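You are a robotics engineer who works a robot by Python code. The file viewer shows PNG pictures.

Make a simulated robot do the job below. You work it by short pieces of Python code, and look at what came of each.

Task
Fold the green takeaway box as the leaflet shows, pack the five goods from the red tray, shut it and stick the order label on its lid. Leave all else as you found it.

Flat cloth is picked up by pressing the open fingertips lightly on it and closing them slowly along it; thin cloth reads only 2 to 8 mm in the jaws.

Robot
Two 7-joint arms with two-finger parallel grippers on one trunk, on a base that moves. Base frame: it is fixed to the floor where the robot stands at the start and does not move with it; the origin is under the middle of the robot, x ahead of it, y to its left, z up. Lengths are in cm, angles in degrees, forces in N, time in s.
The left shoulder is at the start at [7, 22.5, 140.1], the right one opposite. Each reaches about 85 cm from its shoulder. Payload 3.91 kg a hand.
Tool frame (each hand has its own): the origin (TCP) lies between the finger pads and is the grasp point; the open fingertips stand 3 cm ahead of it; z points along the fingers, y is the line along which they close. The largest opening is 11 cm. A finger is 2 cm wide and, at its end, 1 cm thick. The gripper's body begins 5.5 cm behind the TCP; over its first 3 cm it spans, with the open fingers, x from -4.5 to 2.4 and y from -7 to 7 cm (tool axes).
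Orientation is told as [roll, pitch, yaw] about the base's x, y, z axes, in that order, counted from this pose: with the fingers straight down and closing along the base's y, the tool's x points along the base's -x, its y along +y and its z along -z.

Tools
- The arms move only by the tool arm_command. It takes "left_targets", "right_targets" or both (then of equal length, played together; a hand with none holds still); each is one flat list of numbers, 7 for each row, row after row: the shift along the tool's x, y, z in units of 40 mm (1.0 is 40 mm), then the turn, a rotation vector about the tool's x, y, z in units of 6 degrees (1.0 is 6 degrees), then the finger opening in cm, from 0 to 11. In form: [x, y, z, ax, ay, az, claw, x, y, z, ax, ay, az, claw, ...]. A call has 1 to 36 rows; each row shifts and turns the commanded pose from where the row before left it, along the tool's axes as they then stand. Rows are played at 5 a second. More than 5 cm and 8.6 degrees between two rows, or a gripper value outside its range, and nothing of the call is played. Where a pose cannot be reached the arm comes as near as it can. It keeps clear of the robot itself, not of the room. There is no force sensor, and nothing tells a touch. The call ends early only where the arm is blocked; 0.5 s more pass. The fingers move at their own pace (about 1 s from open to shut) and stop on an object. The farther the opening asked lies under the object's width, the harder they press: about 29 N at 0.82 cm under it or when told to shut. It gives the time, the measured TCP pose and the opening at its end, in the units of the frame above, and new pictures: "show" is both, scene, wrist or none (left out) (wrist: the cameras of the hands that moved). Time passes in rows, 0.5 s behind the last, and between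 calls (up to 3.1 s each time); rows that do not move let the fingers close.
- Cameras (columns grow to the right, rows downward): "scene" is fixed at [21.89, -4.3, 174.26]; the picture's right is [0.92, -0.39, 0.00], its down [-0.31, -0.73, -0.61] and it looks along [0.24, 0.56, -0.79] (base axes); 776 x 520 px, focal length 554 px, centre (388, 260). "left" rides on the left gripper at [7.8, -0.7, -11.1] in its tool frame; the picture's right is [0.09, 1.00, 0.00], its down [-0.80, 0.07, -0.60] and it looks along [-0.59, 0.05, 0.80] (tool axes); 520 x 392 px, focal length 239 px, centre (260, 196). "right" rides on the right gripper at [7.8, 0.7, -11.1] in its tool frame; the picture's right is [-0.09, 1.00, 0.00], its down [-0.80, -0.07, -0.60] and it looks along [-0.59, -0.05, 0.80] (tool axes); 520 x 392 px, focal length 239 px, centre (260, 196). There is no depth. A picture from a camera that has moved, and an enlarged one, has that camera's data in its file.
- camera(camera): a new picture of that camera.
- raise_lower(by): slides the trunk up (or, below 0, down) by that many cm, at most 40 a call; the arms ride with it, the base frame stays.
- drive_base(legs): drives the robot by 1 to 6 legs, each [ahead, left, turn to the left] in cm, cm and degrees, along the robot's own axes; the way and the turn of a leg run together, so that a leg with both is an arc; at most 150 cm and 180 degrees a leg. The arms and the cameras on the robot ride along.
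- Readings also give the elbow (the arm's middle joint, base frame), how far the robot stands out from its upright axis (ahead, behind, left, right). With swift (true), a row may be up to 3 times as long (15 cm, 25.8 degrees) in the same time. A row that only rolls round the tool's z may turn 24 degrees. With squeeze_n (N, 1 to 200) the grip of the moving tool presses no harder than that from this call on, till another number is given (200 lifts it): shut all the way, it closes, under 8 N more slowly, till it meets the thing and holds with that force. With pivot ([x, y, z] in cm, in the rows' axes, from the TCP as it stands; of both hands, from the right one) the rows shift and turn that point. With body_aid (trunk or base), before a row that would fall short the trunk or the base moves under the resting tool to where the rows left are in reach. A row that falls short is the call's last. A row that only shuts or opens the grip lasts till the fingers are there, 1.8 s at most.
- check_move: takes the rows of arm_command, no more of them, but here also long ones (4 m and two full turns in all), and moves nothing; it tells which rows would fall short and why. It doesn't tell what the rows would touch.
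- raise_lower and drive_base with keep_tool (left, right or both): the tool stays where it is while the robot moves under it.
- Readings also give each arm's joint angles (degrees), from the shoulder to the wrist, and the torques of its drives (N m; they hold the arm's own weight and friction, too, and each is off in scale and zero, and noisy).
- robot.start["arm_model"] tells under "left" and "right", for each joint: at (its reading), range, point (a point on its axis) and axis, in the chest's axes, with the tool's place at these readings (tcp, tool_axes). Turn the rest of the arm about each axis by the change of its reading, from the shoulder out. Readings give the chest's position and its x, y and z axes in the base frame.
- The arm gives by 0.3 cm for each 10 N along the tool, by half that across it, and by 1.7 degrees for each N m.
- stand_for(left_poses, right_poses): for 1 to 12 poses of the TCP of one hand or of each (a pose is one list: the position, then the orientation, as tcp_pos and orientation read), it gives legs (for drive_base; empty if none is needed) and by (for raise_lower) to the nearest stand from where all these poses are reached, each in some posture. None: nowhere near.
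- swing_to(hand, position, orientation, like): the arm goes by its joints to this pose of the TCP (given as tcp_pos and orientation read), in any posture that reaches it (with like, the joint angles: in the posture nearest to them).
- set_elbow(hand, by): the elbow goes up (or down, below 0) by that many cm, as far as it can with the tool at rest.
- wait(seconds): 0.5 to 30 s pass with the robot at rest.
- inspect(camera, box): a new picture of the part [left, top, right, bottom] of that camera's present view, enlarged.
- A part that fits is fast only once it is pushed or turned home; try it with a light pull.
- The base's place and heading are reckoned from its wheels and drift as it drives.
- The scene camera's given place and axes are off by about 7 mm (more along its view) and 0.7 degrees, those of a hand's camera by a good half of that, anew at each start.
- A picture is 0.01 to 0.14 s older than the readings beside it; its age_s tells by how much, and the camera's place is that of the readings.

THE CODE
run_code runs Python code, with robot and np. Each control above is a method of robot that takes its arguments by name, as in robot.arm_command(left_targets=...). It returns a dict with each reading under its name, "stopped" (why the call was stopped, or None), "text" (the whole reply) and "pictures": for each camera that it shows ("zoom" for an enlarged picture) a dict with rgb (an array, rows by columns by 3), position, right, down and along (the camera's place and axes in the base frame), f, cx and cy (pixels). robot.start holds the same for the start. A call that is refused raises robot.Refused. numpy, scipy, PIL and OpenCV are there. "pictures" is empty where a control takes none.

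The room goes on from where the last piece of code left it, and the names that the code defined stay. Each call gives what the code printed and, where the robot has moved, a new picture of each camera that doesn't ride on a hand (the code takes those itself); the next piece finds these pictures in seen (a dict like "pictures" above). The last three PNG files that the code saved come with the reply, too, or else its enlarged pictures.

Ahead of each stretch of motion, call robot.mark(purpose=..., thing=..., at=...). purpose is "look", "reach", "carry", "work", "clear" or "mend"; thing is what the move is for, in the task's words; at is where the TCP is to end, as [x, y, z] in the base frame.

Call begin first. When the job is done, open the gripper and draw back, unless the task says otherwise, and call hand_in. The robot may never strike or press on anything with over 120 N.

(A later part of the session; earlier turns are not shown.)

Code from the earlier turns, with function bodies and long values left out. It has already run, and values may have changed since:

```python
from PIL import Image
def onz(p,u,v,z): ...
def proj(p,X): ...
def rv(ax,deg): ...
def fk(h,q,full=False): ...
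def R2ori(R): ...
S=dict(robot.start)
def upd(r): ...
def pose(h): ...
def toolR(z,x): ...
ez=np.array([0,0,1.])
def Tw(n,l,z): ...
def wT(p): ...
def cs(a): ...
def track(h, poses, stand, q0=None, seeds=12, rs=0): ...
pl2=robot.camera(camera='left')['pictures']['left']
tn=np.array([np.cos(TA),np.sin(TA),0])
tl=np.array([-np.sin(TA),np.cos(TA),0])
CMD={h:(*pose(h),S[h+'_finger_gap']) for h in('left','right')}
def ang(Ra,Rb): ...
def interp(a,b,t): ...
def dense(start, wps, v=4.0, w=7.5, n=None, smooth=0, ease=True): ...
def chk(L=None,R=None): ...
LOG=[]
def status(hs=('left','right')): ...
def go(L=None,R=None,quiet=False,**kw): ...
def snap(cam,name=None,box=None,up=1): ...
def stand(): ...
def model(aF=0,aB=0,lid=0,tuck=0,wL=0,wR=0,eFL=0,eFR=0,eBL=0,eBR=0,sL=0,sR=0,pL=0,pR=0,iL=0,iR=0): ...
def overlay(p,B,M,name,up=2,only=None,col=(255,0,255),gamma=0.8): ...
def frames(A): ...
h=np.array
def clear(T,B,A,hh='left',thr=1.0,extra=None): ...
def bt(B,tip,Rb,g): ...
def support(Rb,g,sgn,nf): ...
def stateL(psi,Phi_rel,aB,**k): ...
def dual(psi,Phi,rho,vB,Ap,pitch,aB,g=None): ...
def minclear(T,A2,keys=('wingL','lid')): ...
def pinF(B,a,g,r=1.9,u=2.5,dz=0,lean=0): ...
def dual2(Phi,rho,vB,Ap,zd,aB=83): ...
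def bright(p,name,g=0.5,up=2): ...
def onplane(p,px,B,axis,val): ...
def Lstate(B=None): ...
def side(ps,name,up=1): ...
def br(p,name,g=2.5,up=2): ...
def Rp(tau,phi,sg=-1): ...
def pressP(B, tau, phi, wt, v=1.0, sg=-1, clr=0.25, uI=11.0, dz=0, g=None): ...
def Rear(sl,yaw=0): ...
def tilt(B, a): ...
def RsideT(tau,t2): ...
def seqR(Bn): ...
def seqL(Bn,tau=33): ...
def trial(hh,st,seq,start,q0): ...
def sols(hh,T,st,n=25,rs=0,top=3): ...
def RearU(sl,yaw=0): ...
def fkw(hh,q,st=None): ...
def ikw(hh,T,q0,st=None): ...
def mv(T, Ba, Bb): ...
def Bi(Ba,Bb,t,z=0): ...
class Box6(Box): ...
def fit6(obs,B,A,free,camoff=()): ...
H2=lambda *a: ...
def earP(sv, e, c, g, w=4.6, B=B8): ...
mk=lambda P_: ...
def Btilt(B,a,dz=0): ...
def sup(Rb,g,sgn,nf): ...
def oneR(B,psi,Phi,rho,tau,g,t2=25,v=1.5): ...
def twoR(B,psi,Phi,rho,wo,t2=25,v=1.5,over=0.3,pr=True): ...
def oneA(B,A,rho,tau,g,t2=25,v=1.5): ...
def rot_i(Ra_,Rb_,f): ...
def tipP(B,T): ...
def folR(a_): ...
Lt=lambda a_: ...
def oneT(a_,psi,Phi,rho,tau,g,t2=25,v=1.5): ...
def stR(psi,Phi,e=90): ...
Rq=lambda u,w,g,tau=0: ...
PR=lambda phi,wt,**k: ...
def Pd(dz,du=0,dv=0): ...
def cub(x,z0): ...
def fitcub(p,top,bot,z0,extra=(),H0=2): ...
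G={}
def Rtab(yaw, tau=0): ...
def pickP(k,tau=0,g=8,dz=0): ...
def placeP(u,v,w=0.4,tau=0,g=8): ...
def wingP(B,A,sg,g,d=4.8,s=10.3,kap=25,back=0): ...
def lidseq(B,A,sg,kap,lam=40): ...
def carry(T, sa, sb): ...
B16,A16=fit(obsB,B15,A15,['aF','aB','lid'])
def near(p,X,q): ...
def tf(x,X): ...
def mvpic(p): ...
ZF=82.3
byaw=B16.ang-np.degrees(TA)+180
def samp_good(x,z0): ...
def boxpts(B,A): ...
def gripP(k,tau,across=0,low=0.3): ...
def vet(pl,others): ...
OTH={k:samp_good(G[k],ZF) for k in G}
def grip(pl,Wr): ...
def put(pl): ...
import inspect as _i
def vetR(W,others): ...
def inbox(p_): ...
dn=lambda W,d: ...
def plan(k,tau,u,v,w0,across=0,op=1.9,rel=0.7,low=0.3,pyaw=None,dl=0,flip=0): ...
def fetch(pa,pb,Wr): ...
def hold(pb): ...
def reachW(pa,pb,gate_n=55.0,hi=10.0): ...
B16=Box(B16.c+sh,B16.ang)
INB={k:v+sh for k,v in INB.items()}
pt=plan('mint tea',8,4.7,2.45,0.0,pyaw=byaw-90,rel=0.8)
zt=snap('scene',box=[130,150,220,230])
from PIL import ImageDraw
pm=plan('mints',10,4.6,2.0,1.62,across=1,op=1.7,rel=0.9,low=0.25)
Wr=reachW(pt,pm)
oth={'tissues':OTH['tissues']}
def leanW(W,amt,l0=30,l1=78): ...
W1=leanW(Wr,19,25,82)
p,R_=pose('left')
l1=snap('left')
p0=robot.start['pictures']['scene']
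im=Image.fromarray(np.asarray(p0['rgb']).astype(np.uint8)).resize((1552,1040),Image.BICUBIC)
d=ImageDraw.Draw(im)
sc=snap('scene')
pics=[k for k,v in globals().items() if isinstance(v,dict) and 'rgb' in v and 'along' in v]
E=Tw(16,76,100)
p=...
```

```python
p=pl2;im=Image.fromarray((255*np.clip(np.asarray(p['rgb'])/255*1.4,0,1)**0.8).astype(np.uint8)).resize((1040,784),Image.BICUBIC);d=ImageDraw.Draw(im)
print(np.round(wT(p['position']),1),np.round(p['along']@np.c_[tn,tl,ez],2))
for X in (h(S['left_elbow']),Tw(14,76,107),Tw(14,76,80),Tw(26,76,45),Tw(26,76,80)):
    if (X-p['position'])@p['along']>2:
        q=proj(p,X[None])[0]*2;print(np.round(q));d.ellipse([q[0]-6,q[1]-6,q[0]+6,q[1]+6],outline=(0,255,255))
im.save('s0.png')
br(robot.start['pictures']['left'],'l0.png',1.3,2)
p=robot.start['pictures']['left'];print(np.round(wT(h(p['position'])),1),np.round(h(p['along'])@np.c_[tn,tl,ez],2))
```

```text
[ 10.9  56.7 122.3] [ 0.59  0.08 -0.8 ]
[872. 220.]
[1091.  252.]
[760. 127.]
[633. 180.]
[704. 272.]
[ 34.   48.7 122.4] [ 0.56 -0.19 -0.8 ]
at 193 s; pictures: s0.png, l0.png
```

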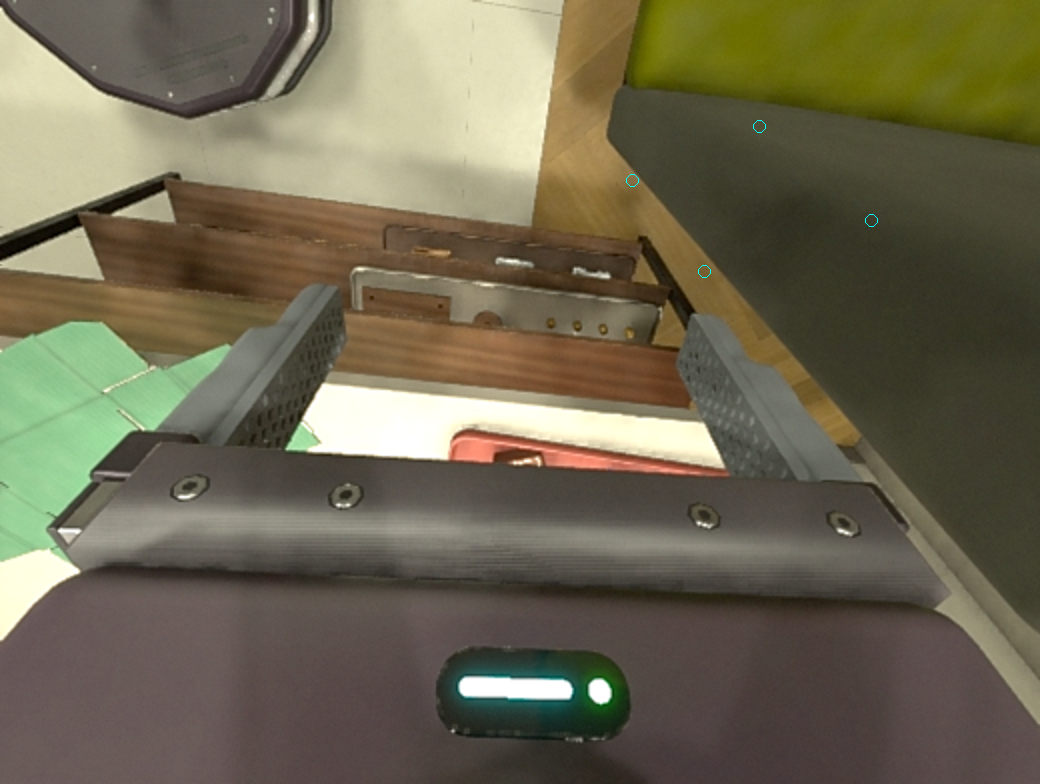

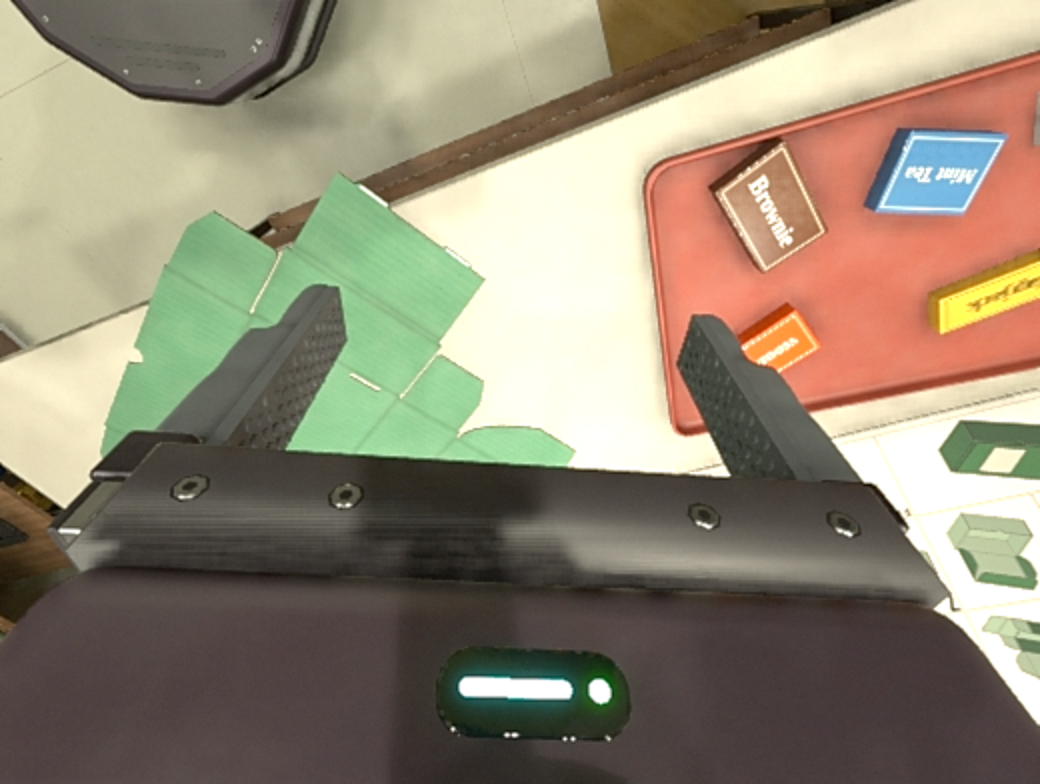

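```python
ps=plan('tissues',6,-4.4,1.35,1.82,dl=5,rel=0.8)
cur=CMD['left'];T=ps['T'];upT=lambda dz,g:(T[0]+ez*dz,T[1],g)
Wr=dense(cur,[upT(8.5,ps['op']),upT(3.0,ps['op'])],v=3.5,w=7.8,smooth=2)+[upT(1.0,ps['op']),upT(0,ps['op'])]
def elb(q,hh='left',st=None):
    st=st or stand();Rc=rv(ez,st[2]);pc=np.array([st[0],st[1],st[3]])+Rc@np.array([.34,.31,0]);return np.round(wT(pc+Rc@fk(hh,np.array(q,float),True)[2][3]),0)
b=track('left',[w[:2] for w in Wr],stand(),q0=S['left_joint angles']);print(b[1],b[2])
for q in b[3][::3]: print(np.round(q),elb(q))
vetR(Wr,{'mints':OTH['mints']});print('--');vet(ps,{'mints':OTH['mints'],**INB})
print(len(Wr));chk(Wr);chk(Wr+ps['Wc'])
for q in ((185,272),(300,385),(430,518),(250,283),(367,348)):
    print(q,np.round(wT(onz(zt,q,ZF+1.3)),1),np.round(wT(onz(zt,q,ZF)),1))
```

```text
6.008708211039737 3.0
[ -8.  44.  -1. 118. -68. -56. 101.] [ 17.  73. 112.]
[ 17.  53. -26. 109. -79. -53. 145.] [ 25.  76. 116.]
[ 31.  52. -39. 100. -81. -48. 169.] [ 29.  75. 117.]
[ 18.  32. -12.  90. -81. -69. 169.] [ 28.  68. 110.]
[  20.    3.   14.   83.  -41. -105.  127.] [ 30.  54. 106.]
[ 21.   6.   6.  74. -15. -98. 120.] [ 31.  56. 106.]
--
[60.1 53.7 94.2] 4.7 12.4 {'wingL/cam': 0.7}
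[56.4 32.7 88.1] 1.6 0.6 {}
[56.4 32.7 87.4] 1.6 0.2 {'brownie_in/tip+': 0.2, 'brownie_in/tip-': 0.1, 'flap_in/tip+': 0.6}
open at pick {'table/tip+': 0.6, 'table/tip-': 0.6}
open at place {'brownie_in/tip+': 0.6, 'brownie_in/tip-': 0.1, 'flap_in/tip+': 0.6}
18
check 18 rows: left hand would fall short: row 7, 8, 9, 10, 11, 12, 13, 14 (row 7: joint 5, 7 at its end (1 is at the shoulder); short by 0.5 cm and 5.0 degrees; another posture of the arm reaches the last pose; with body_aid the robot looks for a place from which the rows are in reach)
check 32 rows: left hand would fall short: row 7, 8, 9, 10, 11, 12, 13, 14 (row 7: joint 5, 7 at its end (1 is at the shoulder); short by 0.5 cm and 5.0 degrees; another posture of the arm reaches the last pose; with body_aid the robot looks for a place from which the rows are in reach)
Traceback (most recent call last):
  File "code159", line 11, in <module>
    print(q,np.round(wT(onz(zt,q,ZF+1.3)),1),np.round(wT(onz(zt,q,ZF)),1))
                        ~~~^^^^^^^^^^^^^
TypeError: onz() missing 1 required positional argument: 'z'
at 193 s; pictures: scene
```

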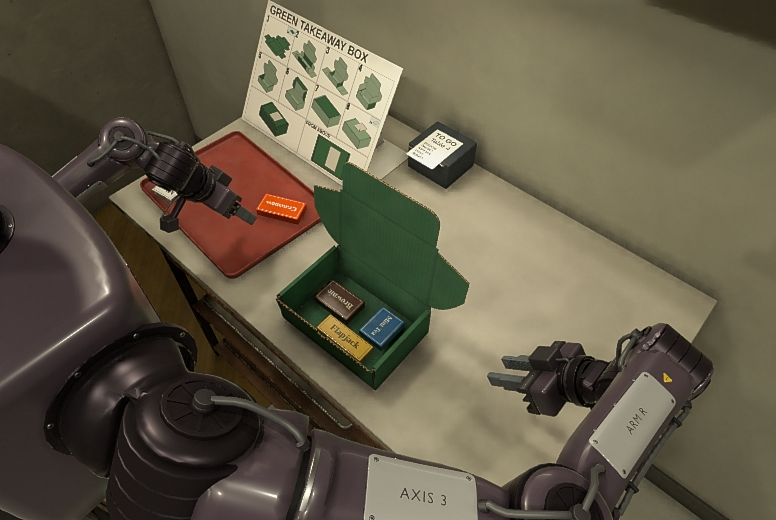

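```python
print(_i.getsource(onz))
pre=upT(6.0,7.18)
q1,e,a=ikw('left',pre,[21,6,6,76,0,-98,105]);print(np.round(q1),e,a,elb(q1))
q0=h(S['left_joint angles'])
for s in np.linspace(0,1,11):
    q=q0+(q1-q0)*s;p,R_=fkw('left',q);cl=clear((p,R_,7.2),B16,A16,'left',3.0,extra={'tis':OTH['tissues']})
    print(np.round(wT(p),1),elb(q),cl)
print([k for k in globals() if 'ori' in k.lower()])
for q in ((185,272),(300,385),(430,518),(250,283),(367,348)):
    print(q,np.round(wT(onz(zt,*q,ZF+1.3)),1),np.round(wT(onz(zt,*q,ZF)),1))
```

```text
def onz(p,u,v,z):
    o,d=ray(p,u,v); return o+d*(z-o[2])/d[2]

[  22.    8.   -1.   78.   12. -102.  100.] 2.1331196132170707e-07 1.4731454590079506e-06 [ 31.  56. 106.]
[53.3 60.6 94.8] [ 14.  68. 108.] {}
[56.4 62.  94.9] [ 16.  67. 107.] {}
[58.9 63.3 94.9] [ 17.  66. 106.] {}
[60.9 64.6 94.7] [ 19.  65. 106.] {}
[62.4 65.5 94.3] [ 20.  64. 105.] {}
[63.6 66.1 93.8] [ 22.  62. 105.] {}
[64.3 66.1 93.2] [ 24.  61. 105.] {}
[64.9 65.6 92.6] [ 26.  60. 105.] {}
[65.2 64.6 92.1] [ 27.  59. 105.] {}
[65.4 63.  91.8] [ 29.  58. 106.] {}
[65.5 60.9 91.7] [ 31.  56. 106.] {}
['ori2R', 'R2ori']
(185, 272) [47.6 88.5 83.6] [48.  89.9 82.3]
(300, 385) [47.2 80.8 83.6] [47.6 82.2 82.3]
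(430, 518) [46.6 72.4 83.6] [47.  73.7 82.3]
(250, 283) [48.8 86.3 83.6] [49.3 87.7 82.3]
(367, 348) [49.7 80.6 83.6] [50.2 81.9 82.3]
at 193 s; pictures: none, as the robot has not moved
```

```python
pre=upT(4.5,7.18)
robot.mark(purpose='reach',thing='tissues on the red tray',at=ps['T'][0].tolist())
r=upd(robot.swing_to(hand='left',position=pre[0].tolist(),orientation=list(map(float,R2ori(pre[1]))),like=[21,6,5,76,-3,-98,112]));LOG.append(r['text'])
print(r['stopped']);CMD['left']=(*pose('left'),7.18);status(['left']);print(np.round(wT(h(S['left_elbow']))), np.round(pose('left')[0]-pre[0],2))
if not r['stopped']:
    Wd=[upT(2.6,7.1),upT(0.9,7.1),upT(0,7.1)]
    if chk(Wd): go(Wd)
l1=snap('left');br(l1,'l1.png',1.2,2)
C=cub(G['tissues'],ZF);print({k:np.round(proj(l1,v[None])[0]*2) for k,v in C.items() if k[2]==1})
```

```text
None
left T [65.49 60.87 90.23] err(tool) [0. 0. 0.] 0.0 gap 7.18 q [  21.    6.    7.   77.  -14. -100.  120.] tau [9.77, 4.45, 1.23, 6.09, -0.09, -0.03, -0.08]
[ 30.  56. 106.] [-0.02 -0.04  0.05]
check 3 rows: every row is in reach
t 195.8
left T [65.54 60.92 85.54] err(tool) [ 0.01 -0.02  0.14] 0.1 gap 7.18 q [ 20.   7.   5.  70. -13. -93. 120.] tau [9.8, 3.35, 1.85, 6.29, -0.01, -0.05, -0.07]
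{(-1, -1, 1): array([575., 465.]), (-1, 1, 1): array([440., 457.]), (1, -1, 1): array([643., 200.]), (1, 1, 1): array([428., 181.])}
at 196 s; pictures: scene, l1.png
```

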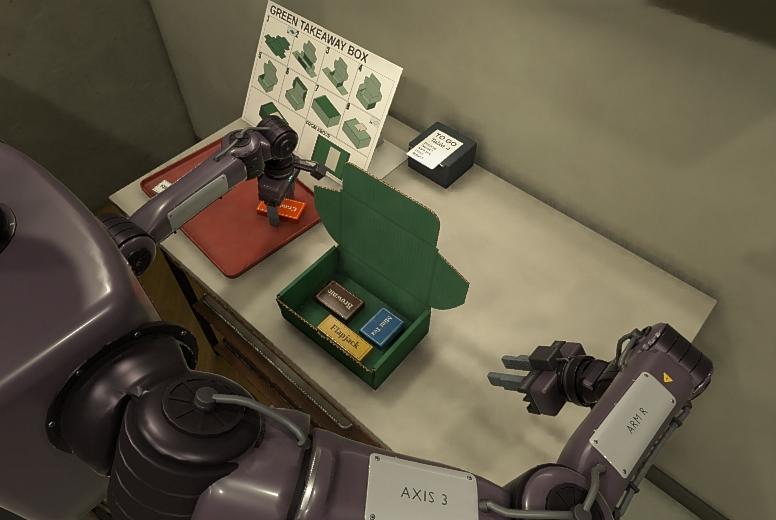

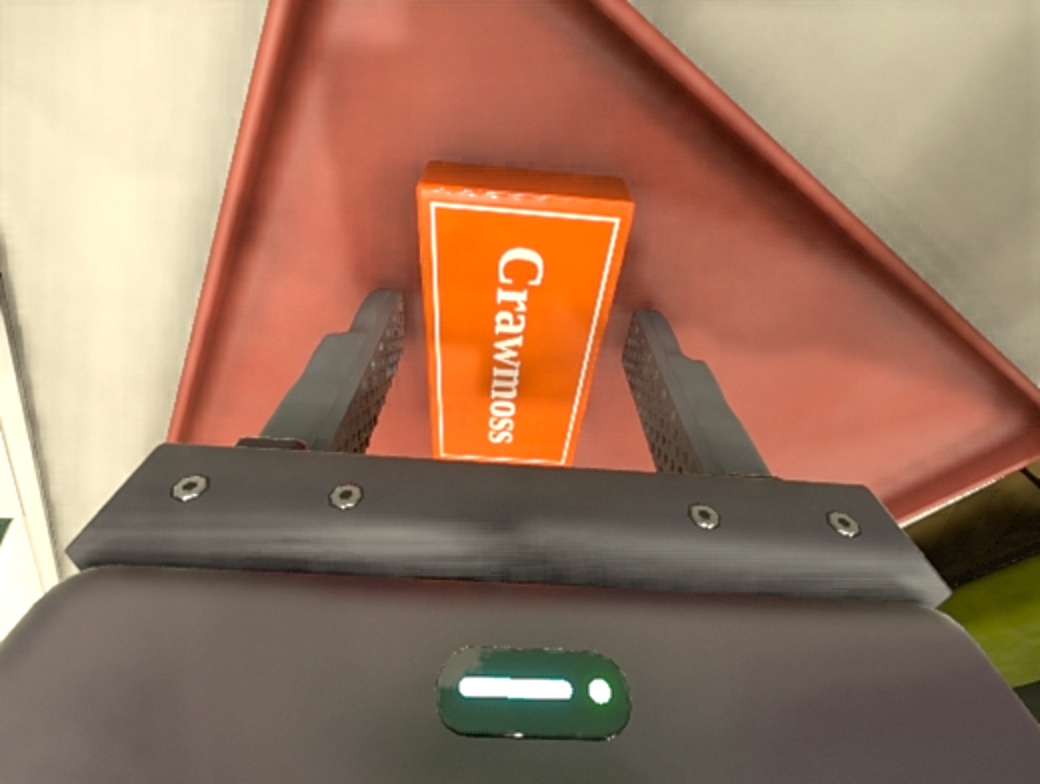

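```python
ps=plan('tissues',6,-4.6,1.6,1.84,dl=5,rel=0.9)
T=ps['T'];P=ps['P'];up=lambda T_,dz,d=0:(T_[0]+ez*dz,T_[1]@rv([0,1,0],d),0)
g=ps['gate'];m=interp(up(T,0),g,0.4);l1_=(Tw(57.5,58.5,T[0][2]+7.0),m[1],0);g=(Tw(54.3,47,g[0][2]),g[1],0);t2=(ps['top'][0]+ez*0.6,ps['top'][1]@rv([0,1,0],5),0)
ps['Wc']=dense(up(T,0),[up(T,3.0),l1_,g,t2,up(P,4.5,2)],v=4.2,w=7.5,smooth=2)+[up(P,2.3),up(P,0.7),P]
vet(ps,{'mints':OTH['mints'],**INB})
for w in ps['Wc']: print(np.round(wT(w[0]),1),clear((w[0],w[1],5.1),B16,A16,'left',2.0).get('wingL/cam'),end='; ')
if chk(ps['Wc']) and hold(ps):
    put(ps);l1=snap('left');br(l1,'l1.png',1.5,2)
```

```text
[56.6 32.9 91.9] 1.5 4.3 {}
[56.6 32.9 89.7] 1.4 2.2 {}
[56.6 32.9 88.1] 1.4 0.6 {}
[56.6 32.9 87.4] 1.4 0.1 {'brownie_in/tip+': 0.1, 'brownie_in/tip-': 0.1, 'flap_in/tip+': 0.6}
open at pick {'table/tip+': 0.6, 'table/tip-': 0.6}
open at place {'brownie_in/tip+': 0.4, 'brownie_in/tip-': 0.2, 'flap_in/tip+': 0.6}
[65.3 60.8 87.8] None; [62.4 60.  90.3] None; [59.1 58.4 92. ] 1.1; [56.9 55.5 93.5] 1.2; [55.7 51.9 94.7] None; [55.  48.1 95.5] None; [55.  44.1 96. ] None; [55.4 40.1 96.1] None; [56.1 36.2 95.8] None; [56.6 32.9 94.1] None; [56.6 32.9 91.9] None; [56.6 32.9 89.7] None; [56.6 32.9 88.1] None; [56.6 32.9 87.4] None; check 14 rows: every row is in reach
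width 5.12 gap 5.11
t 200.7
left T [56.77 32.79 87.53] err(tool) [ 0.1  -0.16 -0.13] 0.2 gap 5.11 q [  12.   -3.  -28.   85.  -14. -100.  134.] tau [7.26, -7.27, 0.97, 5.95, 0.09, -0.05, -0.02]
at 201 s; pictures: scene, l1.png
```

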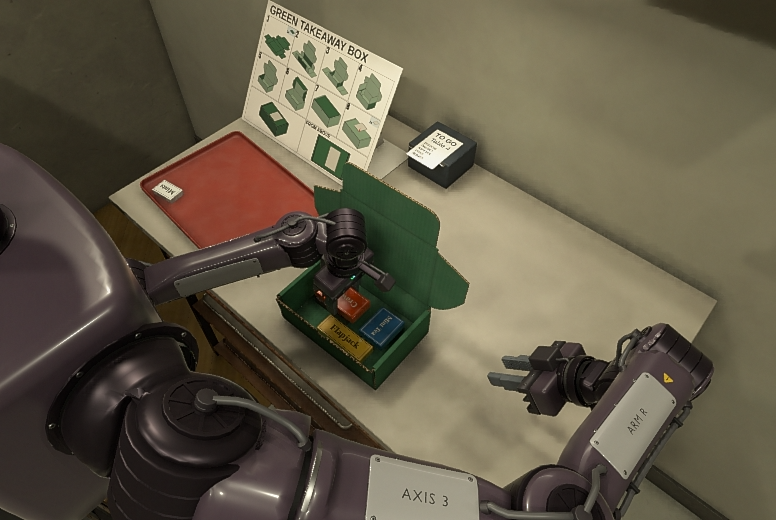

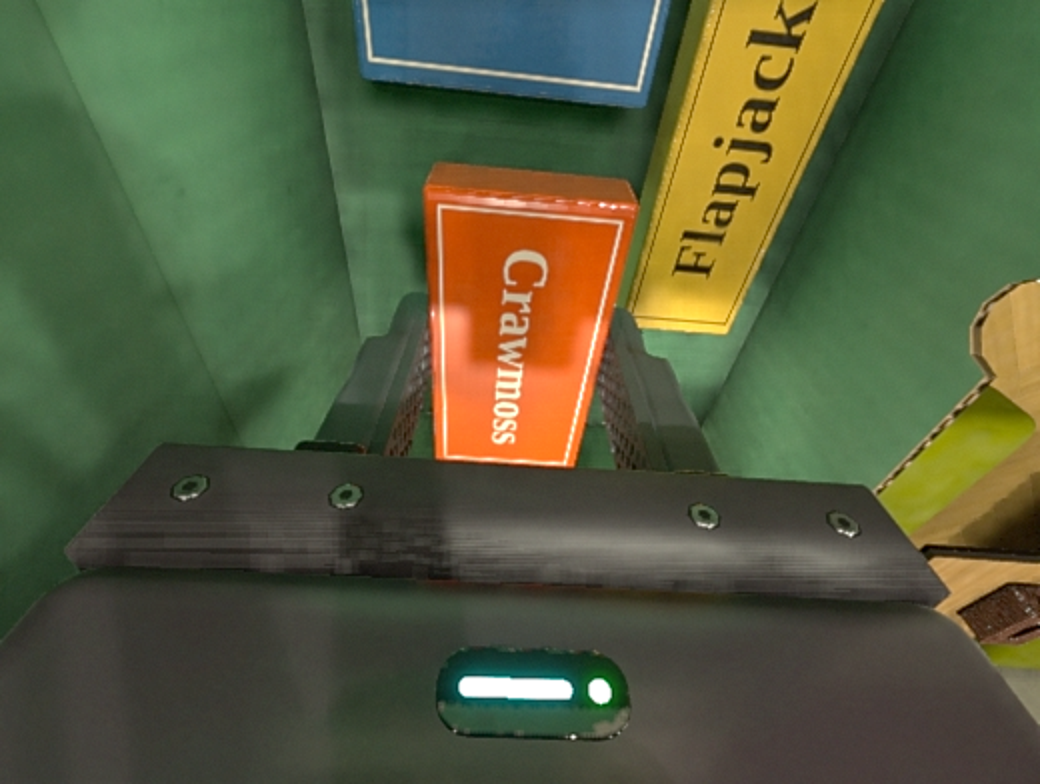

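```python
INB['tis_in']=inbox(ps)
_gp=gripP
def gripP(k,tau,across=0,low=0.3):
    T,yaw=_gp(k,tau,across,low)
    if k=='mints':
        d=T[1][:,0]*h([1,1,0]);d/=np.linalg.norm(d);T=(T[0]+1.1*d,T[1],T[2])
    return T,yaw
pm=plan('mints',8,4.7,2.6,1.62,op=0.9,rel=0.9,low=0.25,pyaw=byaw-90)
Wr=reachW(ps,pm)
vetR(Wr,{});print('--');vet(pm,INB)
b=track('left',[w[:2] for w in Wr+pm['Wc']],stand(),q0=S['left_joint angles']);print(b[1],b[2])
for q in b[3][::3]: print(np.round(q),elb(q))
print(len(Wr),len(pm['Wc']));chk(Wr);chk(Wr+pm['Wc'])
```

```text
--
[56.4 23.9 87.9] 2.2 0.7 {}
[56.4 23.9 87.2] 2.2 0.0 {'tea_in/tip+': 0.2, 'tea_in/tip-': 0.2}
open at pick {'table/tip+': 0.6, 'table/tip-': 0.6}
open at place {'tea_in/tip+': 0.2, 'tea_in/tip-': 0.2, 'tis_in/fin+': 0.6}
0.0013059350429953953 3.226389098635565
[  13.   -1.  -36.   84.   12. -100.  115.] [ 27.  50. 104.]
[  11.    2.  -30.  100.   19. -111.  104.] [ 26.  52. 104.]
[   3.    9.  -15.  109.   19. -112.   90.] [ 21.  57. 104.]
[  -1.   11.    4.  108.   18. -109.   74.] [ 19.  58. 104.]
[   2.   12.   22.   99.   15. -105.   59.] [ 21.  59. 104.]
[  7.  14.  31.  84.  13. -94.  52.] [ 23.  60. 105.]
[  6.  13.  31.  84.  13. -93.  52.] [ 23.  60. 105.]
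[  -1.    9.   20.  103.   10. -102.   50.] [ 19.  58. 104.]
[  -4.    8.    3.  113.    8. -105.   50.] [ 18.  57. 103.]
[  -1.    9.  -15.  113.    6. -106.   51.] [ 20.  56. 103.]
[   8.    3.  -31.  106.    4. -106.   48.] [ 24.  53. 104.]
[  16.   -7.  -42.   89.    2. -100.   41.] [ 28.  47. 105.]
[ 15.  -6. -42.  81.   3. -90.  41.] [ 27.  48. 105.]
18 20
check 18 rows: every row is in reach
check 38 rows: every row is in reach
at 201 s; pictures: scene
```

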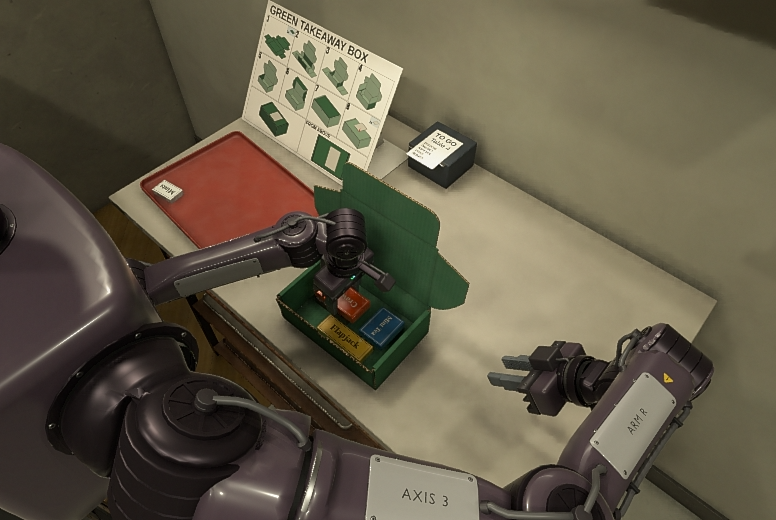

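```python
W1=[(w[0]+tn*3.0*np.exp(-((wT(w[0])[1]-63)/9)**2),w[1],w[2]) for w in leanW(Wr,-4,33,84)]
vetR(W1,{})
b=track('left',[w[:2] for w in W1],stand(),q0=S['left_joint angles']);print(b[1],b[2])
if chk(W1) and fetch(ps,pm,W1[:-2]):
    print(np.round(wT(h(S['left_elbow']))))
    l1=snap('left');im=Image.fromarray(np.asarray(l1['rgb']).astype(np.uint8)).resize((1560,1176),Image.BICUBIC);d=ImageDraw.Draw(im);T=pm['T']
    for sg in(-1,1):
        X=np.array([T[0]+T[1]@h([x_,sg*(pm['op']/2+y_),3]) for x_,y_ in((-1,0),(1,0),(1,1),(-1,1),(-1,0))]);d.line([tuple(q*3) for q in proj(l1,X)],fill=(0,255,255),width=1)
    C=cub(G['mints'],ZF);d.line([tuple(proj(l1,C[k][None])[0]*3) for k in((-1,-1,1),(1,-1,1),(1,1,1),(-1,1,1),(-1,-1,1))],fill=(0,0,255),width=1)
    im.save('l1.png')
```

```text
0.0012571304716723617 3.8637962962126835
check 18 rows: every row is in reach
released gap 6.07
t 205.2
left T [51.87 83.5  88.37] err(tool) [ 0.16 -0.04  0.26] 0.5 gap 4.68 q [  7.  12.  39.  84. -19. -94.  76.] tau [5.99, 12.05, 1.75, 6.14, -0.01, 0.0, -0.05]
[ 23.  60. 104.]
at 205 s; pictures: scene, l1.png
```

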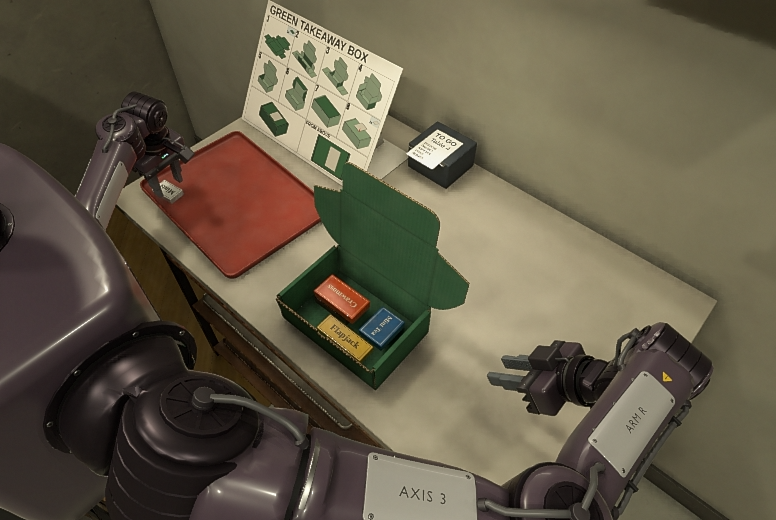

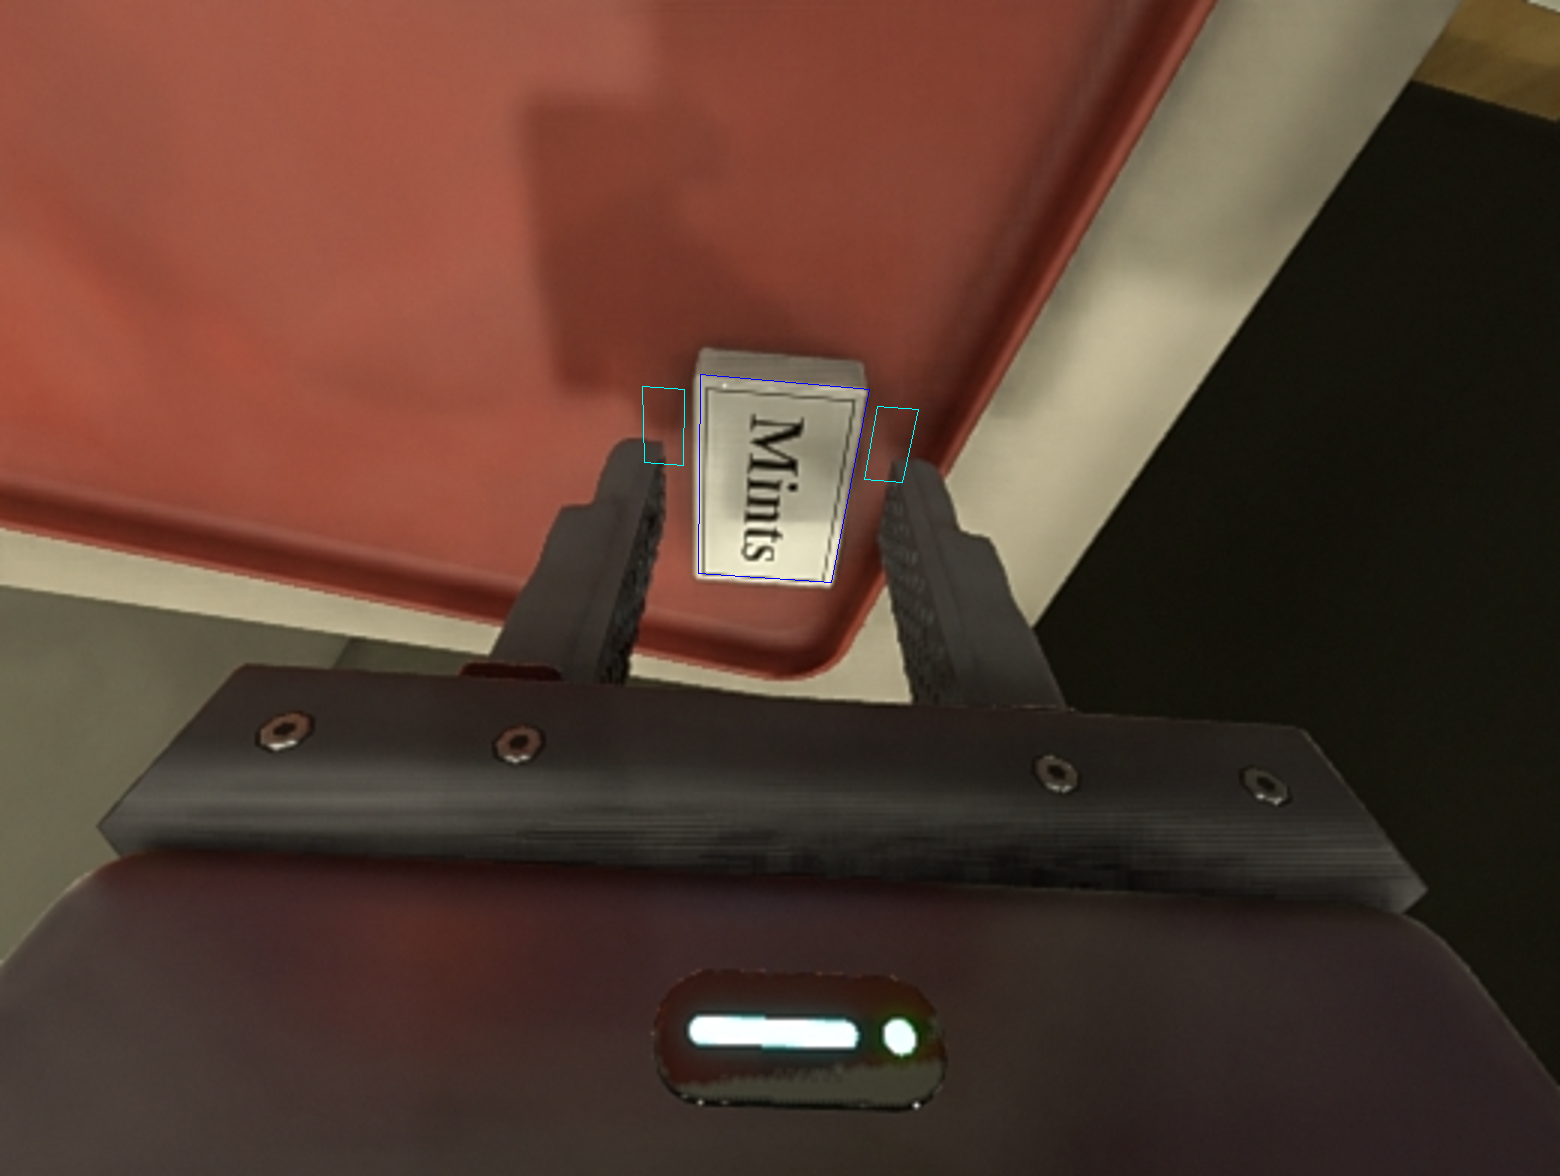

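```python
robot.mark(purpose='reach',thing='mints on the red tray',at=pm['T'][0].tolist())
T=pm['T'];pm['T']=(T[0]+0.06*tn,T[1],T[2])
go([(w[0]+0.06*tn,w[1],w[2]) for w in W1[-2:]])
Wc=[(w[0]+tn*3.0*np.exp(-((wT(w[0])[1]-63)/9)**2),w[1],w[2]) for w in pm['Wc']];pm['Wc']=Wc
vet(pm,INB)
if chk(Wc) and hold(pm):
    put(pm);print(np.round(wT(h(S['left_elbow']))));l1=snap('left');br(l1,'l1.png',1.5,2)
```

```text
t 206.1
left T [51.95 83.68 85.52] err(tool) [-0.03 -0.08  0.13] 0.3 gap 4.65 q [  7.  14.  38.  80. -18. -89.  77.] tau [5.25, 10.9, 1.03, 4.84, 0.02, -0.1, 0.01]
[56.4 23.9 87.9] 2.2 0.7 {}
[56.4 23.9 87.2] 2.2 0.0 {'tea_in/tip+': 0.2, 'tea_in/tip-': 0.2}
open at pick {'table/tip+': 0.6, 'table/tip-': 0.6}
open at place {'tea_in/tip+': 0.2, 'tea_in/tip-': 0.2, 'tis_in/fin+': 0.6}
check 20 rows: every row is in reach
width 3.76 gap 3.78
t 212.3
left T [56.46 24.07 87.35] err(tool) [-0.07  0.16 -0.18] 0.1 gap 3.74 q [ 14.  -5. -40.  82.  -8. -90.  50.] tau [7.82, -10.35, 1.64, 6.21, 0.02, -0.06, -0.03]
[ 27.  48. 105.]
at 212 s; pictures: scene, l1.png
```

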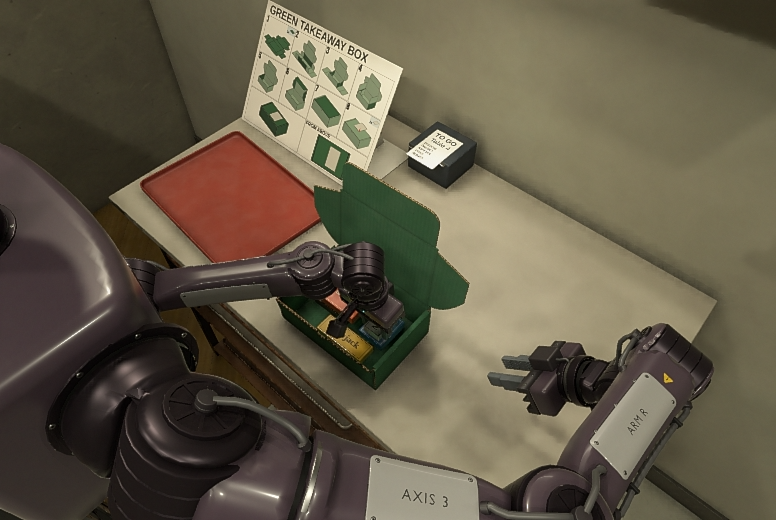

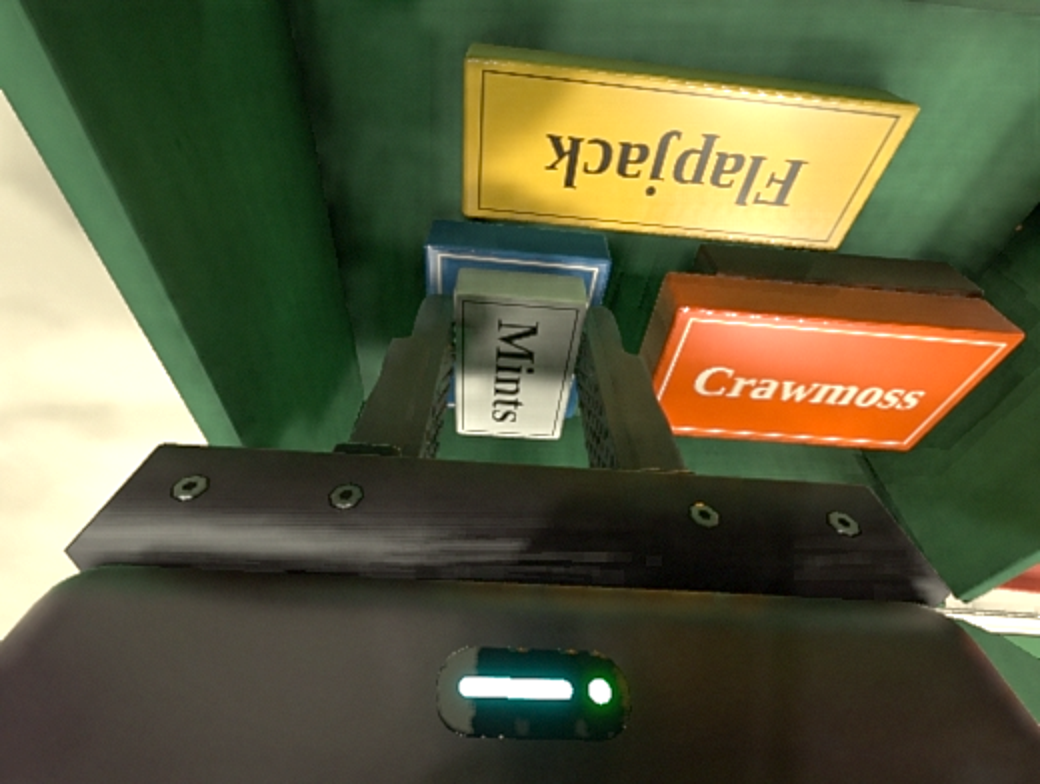

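```python
st0=stand();st1=(*st0[:3],144.0)
for hh,sg in (('left',-1),('right',1)):
  for kap in (35,42,50):
    seq=lidseq(B16,A16,sg,kap,lam=45)
    for rs in (0,1):
        b=track(hh,[w[:2] for w in seq],st1,seeds=10,rs=rs)
        if b: print(hh,kap,round(b[1],2),round(b[2]),[(np.round(q).astype(int).tolist(),elb(q,hh,st1).tolist()) for q in b[3][[0,4,7,-1]]])
```

```text
left 35 1.42 3 [([68, 45, -82, 70, -67, 22, 27], [39.0, 72.0, 136.0]), ([45, 52, -72, 108, -44, -34, 92], [32.0, 75.0, 131.0]), ([49, 35, -95, 110, -26, -82, 132], [37.0, 68.0, 127.0]), ([58, 3, -144, 87, -12, -108, 169], [43.0, 53.0, 127.0])]
left 35 1.42 3 [([71, 45, -88, 71, -63, 25, 30], [39.0, 72.0, 137.0]), ([48, 53, -76, 109, -43, -33, 94], [33.0, 75.0, 131.0]), ([49, 35, -95, 110, -26, -82, 132], [37.0, 68.0, 127.0]), ([58, 3, -144, 87, -12, -108, 169], [43.0, 53.0, 127.0])]
left 42 2.25 3 [([78, 47, -105, 72, -47, 39, 36], [39.0, 73.0, 139.0]), ([47, 57, -82, 112, -26, -33, 86], [31.0, 76.0, 132.0]), ([59, 31, -113, 109, -13, -86, 134], [41.0, 66.0, 130.0]), ([54, 1, -144, 81, -12, -112, 169], [41.0, 51.0, 125.0])]
left 42 2.25 3 [([66, 46, -82, 67, -64, 30, 24], [38.0, 72.0, 135.0]), ([36, 56, -69, 111, -29, -34, 82], [29.0, 76.0, 130.0]), ([60, 31, -115, 109, -5, -86, 127], [40.0, 66.0, 130.0]), ([54, 1, -144, 81, -12, -112, 169], [41.0, 51.0, 125.0])]
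left 50 4.27 3 [([61, 45, -77, 61, -64, 37, 18], [38.0, 72.0, 134.0]), ([22, 57, -60, 113, -14, -32, 66], [25.0, 76.0, 128.0]), ([68, 16, -142, 102, 53, -93, 96], [44.0, 59.0, 132.0]), ([51, -2, -144, 73, -12, -112, 169], [40.0, 50.0, 124.0])]
left 50 4.27 3 [([62, 46, -80, 62, -62, 38, 19], [38.0, 72.0, 134.0]), ([23, 57, -62, 113, -14, -32, 67], [26.0, 76.0, 128.0]), ([68, 16, -142, 102, 54, -93, 96], [44.0, 59.0, 132.0]), ([51, -2, -144, 73, -12, -112, 169], [40.0, 50.0, 124.0])]
right 35 3.61 3 [([83, 42, -108, 66, -55, 38, 31], [42.0, -11.0, 140.0]), ([55, 56, -83, 107, -40, -26, 91], [33.0, -17.0, 134.0]), ([56, 41, -103, 113, -21, -76, 129], [38.0, -11.0, 130.0]), ([60, 7, -144, 91, -14, -106, 169], [43.0, 5.0, 128.0])]
right 35 3.61 3 [([76, 42, -95, 63, -65, 32, 23], [41.0, -11.0, 138.0]), ([50, 56, -77, 107, -42, -27, 89], [33.0, -17.0, 133.0]), ([55, 41, -103, 113, -18, -76, 126], [38.0, -11.0, 130.0]), ([60, 7, -144, 91, -14, -106, 169], [43.0, 5.0, 128.0])]
right 42 4.41 3 [([79, 43, -107, 63, -53, 45, 27], [41.0, -12.0, 139.0]), ([46, 60, -80, 110, -28, -26, 82], [31.0, -18.0, 133.0]), ([67, 35, -123, 112, 1, -81, 124], [41.0, -8.0, 133.0]), ([57, 5, -144, 85, -14, -111, 169], [42.0, 6.0, 126.0])]
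right 42 4.41 3 [([75, 43, -99, 60, -60, 41, 22], [41.0, -12.0, 138.0]), ([43, 60, -75, 110, -29, -27, 81], [30.0, -18.0, 132.0]), ([67, 35, -124, 112, 4, -81, 122], [41.0, -8.0, 133.0]), ([57, 5, -144, 85, -14, -111, 169], [42.0, 6.0, 126.0])]
right 50 5.75 3 [([76, 43, -108, 58, -47, 54, 27], [41.0, -12.0, 138.0]), ([37, 63, -76, 111, -13, -24, 72], [28.0, -19.0, 132.0]), ([73, 22, -144, 107, 36, -87, 111], [45.0, -3.0, 134.0]), ([54, 2, -144, 78, -13, -112, 169], [41.0, 7.0, 125.0])]
right 50 5.75 3 [([73, 42, -100, 54, -57, 51, 19], [41.0, -11.0, 137.0]), ([31, 62, -69, 111, -15, -25, 70], [27.0, -18.0, 131.0]), ([73, 22, -144, 107, 36, -87, 111], [45.0, -3.0, 134.0]), ([54, 2, -144, 78, -13, -112, 169], [41.0, 7.0, 125.0])]
at 212 s; pictures: none, as the robot has not moved
```

```python
def wingQ(B,A,sg,g,d=4.5,s=9.6,kap=65,dA=0,back=0,dk=0,cam=1):
    # finger tips at (d,s) on the wing; the hand's plane is turned by dA beyond the wing's
    k='wR' if sg>0 else 'wL';F=frames(A)['wing'+k[1]];t=(F@h([sg*(10.73+d),15.33+s,0,1]))[:3]
    Q=frames(dict(A,**{k:A.get(k,0)+dA}))['wing'+k[1]][:3,:3];dv=Q@h([sg,0,0.]);sv=Q@h([0,1.,0]);c_,s_=cs(kap+dk)
    z=-dv*s_-sv*c_;x=(dv*c_-sv*s_)*cam;return bt(B,t-z*back,toolR(z,x),g)
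for zt_ in (133,144):
 for cam in (1,-1):
  for kap in (60,75):
    st1=(*st0[:3],zt_)
    for hh,sg in (('left',-1),):
        k='wL' if sg<0 else 'wR'
        seq=[wingQ(B16,dict(A16,**{k:a}),sg,0,kap=kap,cam=cam) for a in (30,50,70,90,103)]+[wingQ(B16,dict(A16,**{k:103},lid=l_),sg,0,kap=kap,dk=-l_*0.7,cam=cam) for l_ in (15,30,48)]
        q0=[0,10,-10,110,-50,-50,-90 if cam>0 else 60]
        out=set()
        for q0 in ([10,10,-10,110,-60,-50,-100],[10,10,-10,110,-60,-50,60],[10,10,-10,110,-60,-50,150],[30,40,-50,100,-50,-20,60],[30,40,-50,100,-50,-20,-100]):
            b=track(hh,[w[:2] for w in seq],st1,q0=q0)
            if b[1]<0.5:
                s_=str([(np.round(q/5).astype(int).__mul__(5).tolist(),elb(q,hh,st1).tolist()) for q in b[3][[0,2,4,-1]]])
                print(zt_,'cam',cam,'kap',kap,round(b[2]),s_);break
```

```text
133 cam 1 kap 60 8 [([5, 45, -15, 105, -55, 0, 45], [22.0, 74.0, 113.0]), ([-10, 35, -25, 130, -10, -50, 40], [15.0, 69.0, 108.0]), ([-10, -10, -45, 115, 75, -35, -35], [15.0, 46.0, 104.0]), ([-25, 10, -50, 110, 60, -10, 5], [7.0, 56.0, 105.0])]
133 cam 1 kap 75 16 [([-5, 35, 0, 100, -55, 10, 30], [19.0, 70.0, 109.0]), ([-30, 15, -10, 125, -5, -25, 10], [6.0, 59.0, 106.0]), ([-20, -5, -40, 110, 60, -15, -20], [10.0, 47.0, 105.0]), ([-25, 5, -45, 100, 55, 15, 10], [6.0, 53.0, 105.0])]
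133 cam -1 kap 60 8 [([25, 65, -50, 110, -30, 10, -120], [25.0, 79.0, 122.0]), ([15, 60, -55, 130, 0, -50, -115], [24.0, 77.0, 117.0]), ([70, 30, -120, 115, 55, -100, -110], [43.0, 65.0, 123.0]), ([75, 15, -140, 115, -10, -105, -20], [46.0, 59.0, 125.0])]
144 cam 1 kap 60 19 [([5, 30, -5, 85, -60, -5, 20], [21.0, 67.0, 118.0]), ([-20, 15, -15, 110, -5, -35, 10], [9.0, 59.0, 116.0]), ([-10, -5, -40, 100, 60, -30, -10], [13.0, 49.0, 115.0]), ([-20, 5, -45, 90, 55, 0, 20], [9.0, 54.0, 115.0])]
144 cam 1 kap 75 13 [([0, 25, -5, 80, -60, 10, 10], [20.0, 65.0, 117.0]), ([-25, 5, -10, 105, -10, -10, 0], [6.0, 54.0, 117.0]), ([-20, -10, -30, 95, 45, 0, -10], [9.0, 46.0, 116.0]), ([-20, -5, -40, 75, 55, 25, 25], [9.0, 49.0, 116.0])]
144 cam -1 kap 60 4 [([15, 50, -40, 90, -35, 10, -140], [24.0, 75.0, 125.0]), ([0, 45, -50, 110, 15, -35, -140], [19.0, 72.0, 122.0]), ([15, 20, -75, 95, 80, -55, -165], [27.0, 60.0, 116.0]), ([0, 15, -75, 85, 75, -15, -145], [17.0, 59.0, 115.0])]
144 cam -1 kap 75 3 [([10, 50, -45, 85, -20, 25, -145], [23.0, 74.0, 125.0]), ([-5, 40, -50, 105, 30, -15, -150], [17.0, 71.0, 121.0]), ([0, 10, -65, 90, 75, -25, -170], [20.0, 56.0, 114.0]), ([-10, 5, -60, 65, 75, 10, -140], [14.0, 53.0, 114.0])]
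at 212 s; pictures: none, as the robot has not moved
```

```python
def lidF(B,A):
    F=frames(A)['lid'];o=B.p((F@h([0,15.33,0,1]))[:3]);Q=B.R@F[:3,:3];return o,Q[:,0],Q[:,1],Q[:,2]   # hinge, u, along lid, inner normal
def wingH(B,A,sg,al,ah,psi,g=3.4,s=10.3,ov=2.6,dm=0,back=0,Rfix=None):
    # outer finger's pad at the wing's tip edge (ah>al) or its leading corner on the wing's face (ah<al)
    o,U,Sv,N=lidF(B,A);X=sg*U;o=o+10.73*X;c,s_=cs(ah);e=X*c+N*s_;m=-X*s_+N*c;ca,sa=cs(al);dv=X*ca+N*sa;wn=-X*sa+N*ca
    if ah>=al: corner=o+6.7*dv-0.15*m-ov*e+s*Sv
    else: corner=o+(6.7-ov)*dv-0.15*wn+s*Sv
    cp,sp=cs(psi);z=-(e*cp+Sv*sp);x=e*sp-Sv*cp;R_=toolR(z,x) if Rfix is None else Rfix
    y=R_[:,1]*np.sign(R_[:,1]@m);corner=corner+dm*y
    return (corner+y*g/2+0.85*R_[:,0]-(2.9+back)*R_[:,2],R_,g)
def wingPlan(B,A,sg,psi=20,ah0=45,ah1=84,lam=42,g=3.4):
    Ab=lambda t:dict(A,lid=A['lid']-4*t)
    pre=[wingH(B,A,sg,0,ah0,psi,g,dm=-0.45,back=b) for b in (4.5,0)]
    P1=[wingH(B,Ab(min(1,a/25)),sg,a,min(ah0+a,ah1) if a<25 else ah0+25+(ah1-ah0-25)*min(1,(a-25)/30),psi,g) for a in (3,10,17,25,33,42,52,62,72,82,92,99,103)]
    Rf=P1[-1][1]
    P2=[wingH(B,dict(A,lid=l_,aB=A['aB']+2.5*max(l_,0)/lam),sg,103,ah1,psi,g,Rfix=Rf) for l_ in (-2,5,13,21,29,36,lam-1,lam+1.3)]
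    return pre,P1,P2
DZ=11.0
for psi in (15,25):
  print('psi',psi)
  pls={}
  for hh,sg in (('left',-1),('right',1)):
    pre,P1,P2=wingPlan(B16,A16,sg,psi);pls[hh]=(pre,P1,P2)
    st1=(*st0[:3],144.0)
    b=track(hh,[w[:2] for w in pre+P1+P2],st1,q0=[0,15,-10,95,-45,-20,10])
    print(hh,round(b[1],2),round(b[2]),[(np.round(q).astype(int).tolist(),elb(q,hh,st1).tolist()) for q in b[3][[0,1,8,14,-1]]])
    print([tipP(B16,w).tolist() for w in (pre[0],pre[1],P1[-1],P2[-1])])
  Ws={}
  for hh in pls:
    pre,P1,P2=pls[hh];c0=CMD[hh];a=(c0[0]+ez*DZ,c0[1],c0[2])
    Ws[hh]=dn(dense(a,[pre[0]],n=10)+pre[1:]+P1+P2,DZ)
  chk(Ws['left'],Ws['right'])
```

```text
psi 15
left 0.0 32 [([-13, 26, 1, 93, -43, 5, 17], [14.0, 65.0, 117.0]), ([-6, 23, -5, 87, -40, 4, 15], [17.0, 64.0, 116.0]), ([-22, 9, -23, 105, 18, -17, 4], [9.0, 56.0, 116.0]), ([-15, 13, -40, 103, 35, -20, 6], [12.0, 58.0, 115.0]), ([-18, 19, -52, 97, 46, -10, 14], [10.0, 61.0, 116.0])]
[[-18.0, 7.2, 18.4], [-14.9, 10.1, 17.0], [-8.3, 5.5, 17.7], [-8.3, -2.5, 11.8]]
right 0.0 35 [([-8, 31, -1, 88, -47, 10, 18], [17.0, -8.0, 118.0]), ([-1, 28, -7, 81, -44, 9, 16], [20.0, -7.0, 117.0]), ([-21, 12, -17, 106, 8, -18, 8], [9.0, 1.0, 116.0]), ([-17, 17, -33, 105, 25, -20, 9], [11.0, -0.0, 116.0]), ([-20, 25, -47, 101, 39, -10, 17], [10.0, -4.0, 117.0])]
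[[18.0, 7.2, 18.4], [14.9, 10.1, 17.0], [8.3, 5.5, 17.7], [8.3, -2.5, 11.8]]
check 32 rows: every row is in reach
psi 25
left 0.0 35 [([-10, 29, -1, 99, -46, -7, 25], [15.0, 67.0, 118.0]), ([-3, 26, -7, 91, -43, -8, 22], [18.0, 65.0, 117.0]), ([-16, 15, -27, 109, 20, -35, 9], [11.0, 59.0, 116.0]), ([-10, 17, -43, 107, 36, -37, 8], [14.0, 59.0, 115.0]), ([-15, 23, -54, 103, 46, -27, 14], [12.0, 62.0, 116.0])]
[[-17.9, 7.4, 19.2], [-15.0, 10.0, 17.0], [-8.3, 5.4, 17.8], [-8.3, -2.7, 11.9]]
right 0.0 33 [([-5, 34, -2, 93, -50, -2, 26], [18.0, -10.0, 119.0]), ([1, 31, -9, 87, -46, -3, 23], [21.0, -8.0, 118.0]), ([-16, 20, -22, 110, 9, -34, 15], [12.0, -2.0, 116.0]), ([-12, 21, -37, 109, 25, -37, 13], [14.0, -2.0, 116.0]), ([-16, 29, -49, 106, 37, -26, 18], [12.0, -6.0, 118.0])]
[[17.9, 7.4, 19.2], [15.0, 10.0, 17.0], [8.3, 5.4, 17.8], [8.3, -2.7, 11.9]]
check 32 rows: every row is in reach
at 212 s; pictures: scene
```

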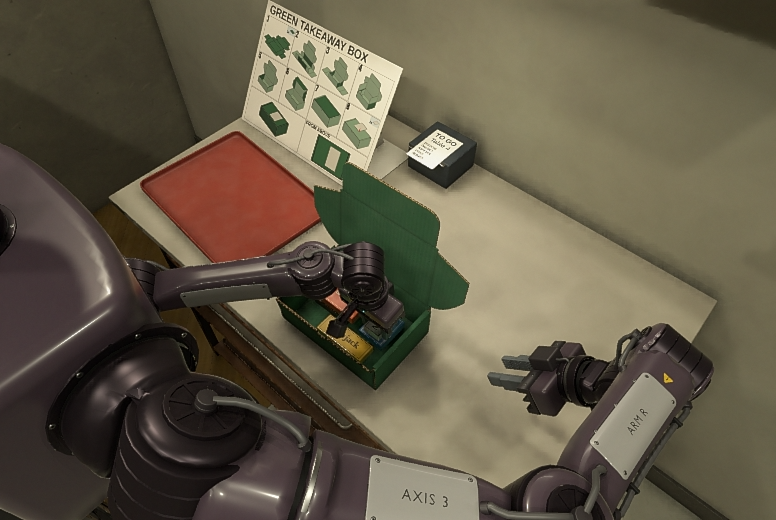

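```python
P=pm['P'];robot.mark(purpose='clear',thing='mints in the green box',at=(P[0]+ez*11).tolist())
go([(P[0],P[1],4.55)],quiet=True);print(S['left_finger_gap'])
r=upd(robot.raise_lower(by=11));print(r['stopped'],S['chest position'])
CMD['left']=(*pose('left'),4.55);CMD['right']=(*pose('right'),3.0);status()
l1=snap('left');overlay(l1,B16,model(**A16),'l1.png',up=2)
r1=snap('right');overlay(r1,B16,model(**A16),'r1.png',up=2)
zb=snap('scene',box=[262,150,492,400]);overlay(zb,B16,model(**A16),'zb.png',up=2)
```

```text
4.53
None [-1.24, 31.51, 144.08]
left T [56.64 23.98 98.21] err(tool) [0. 0. 0.] 0.0 gap 4.53 q [ 14.  -5. -40.  82.  -7. -90.  49.] tau [6.95, -9.92, 1.74, 6.34, 0.04, -0.08, -0.06]
right T [ 60.21  -1.7  106.91] err(tool) [0. 0. 0.] 0.0 gap 3.05 q [ 58.  54. -68.  58. -83.  35.  -1.] tau [22.07, 4.17, 7.47, 3.69, -0.3, 0.74, 0.12]
at 215 s; pictures: scene, l1.png, r1.png, zb.png
```

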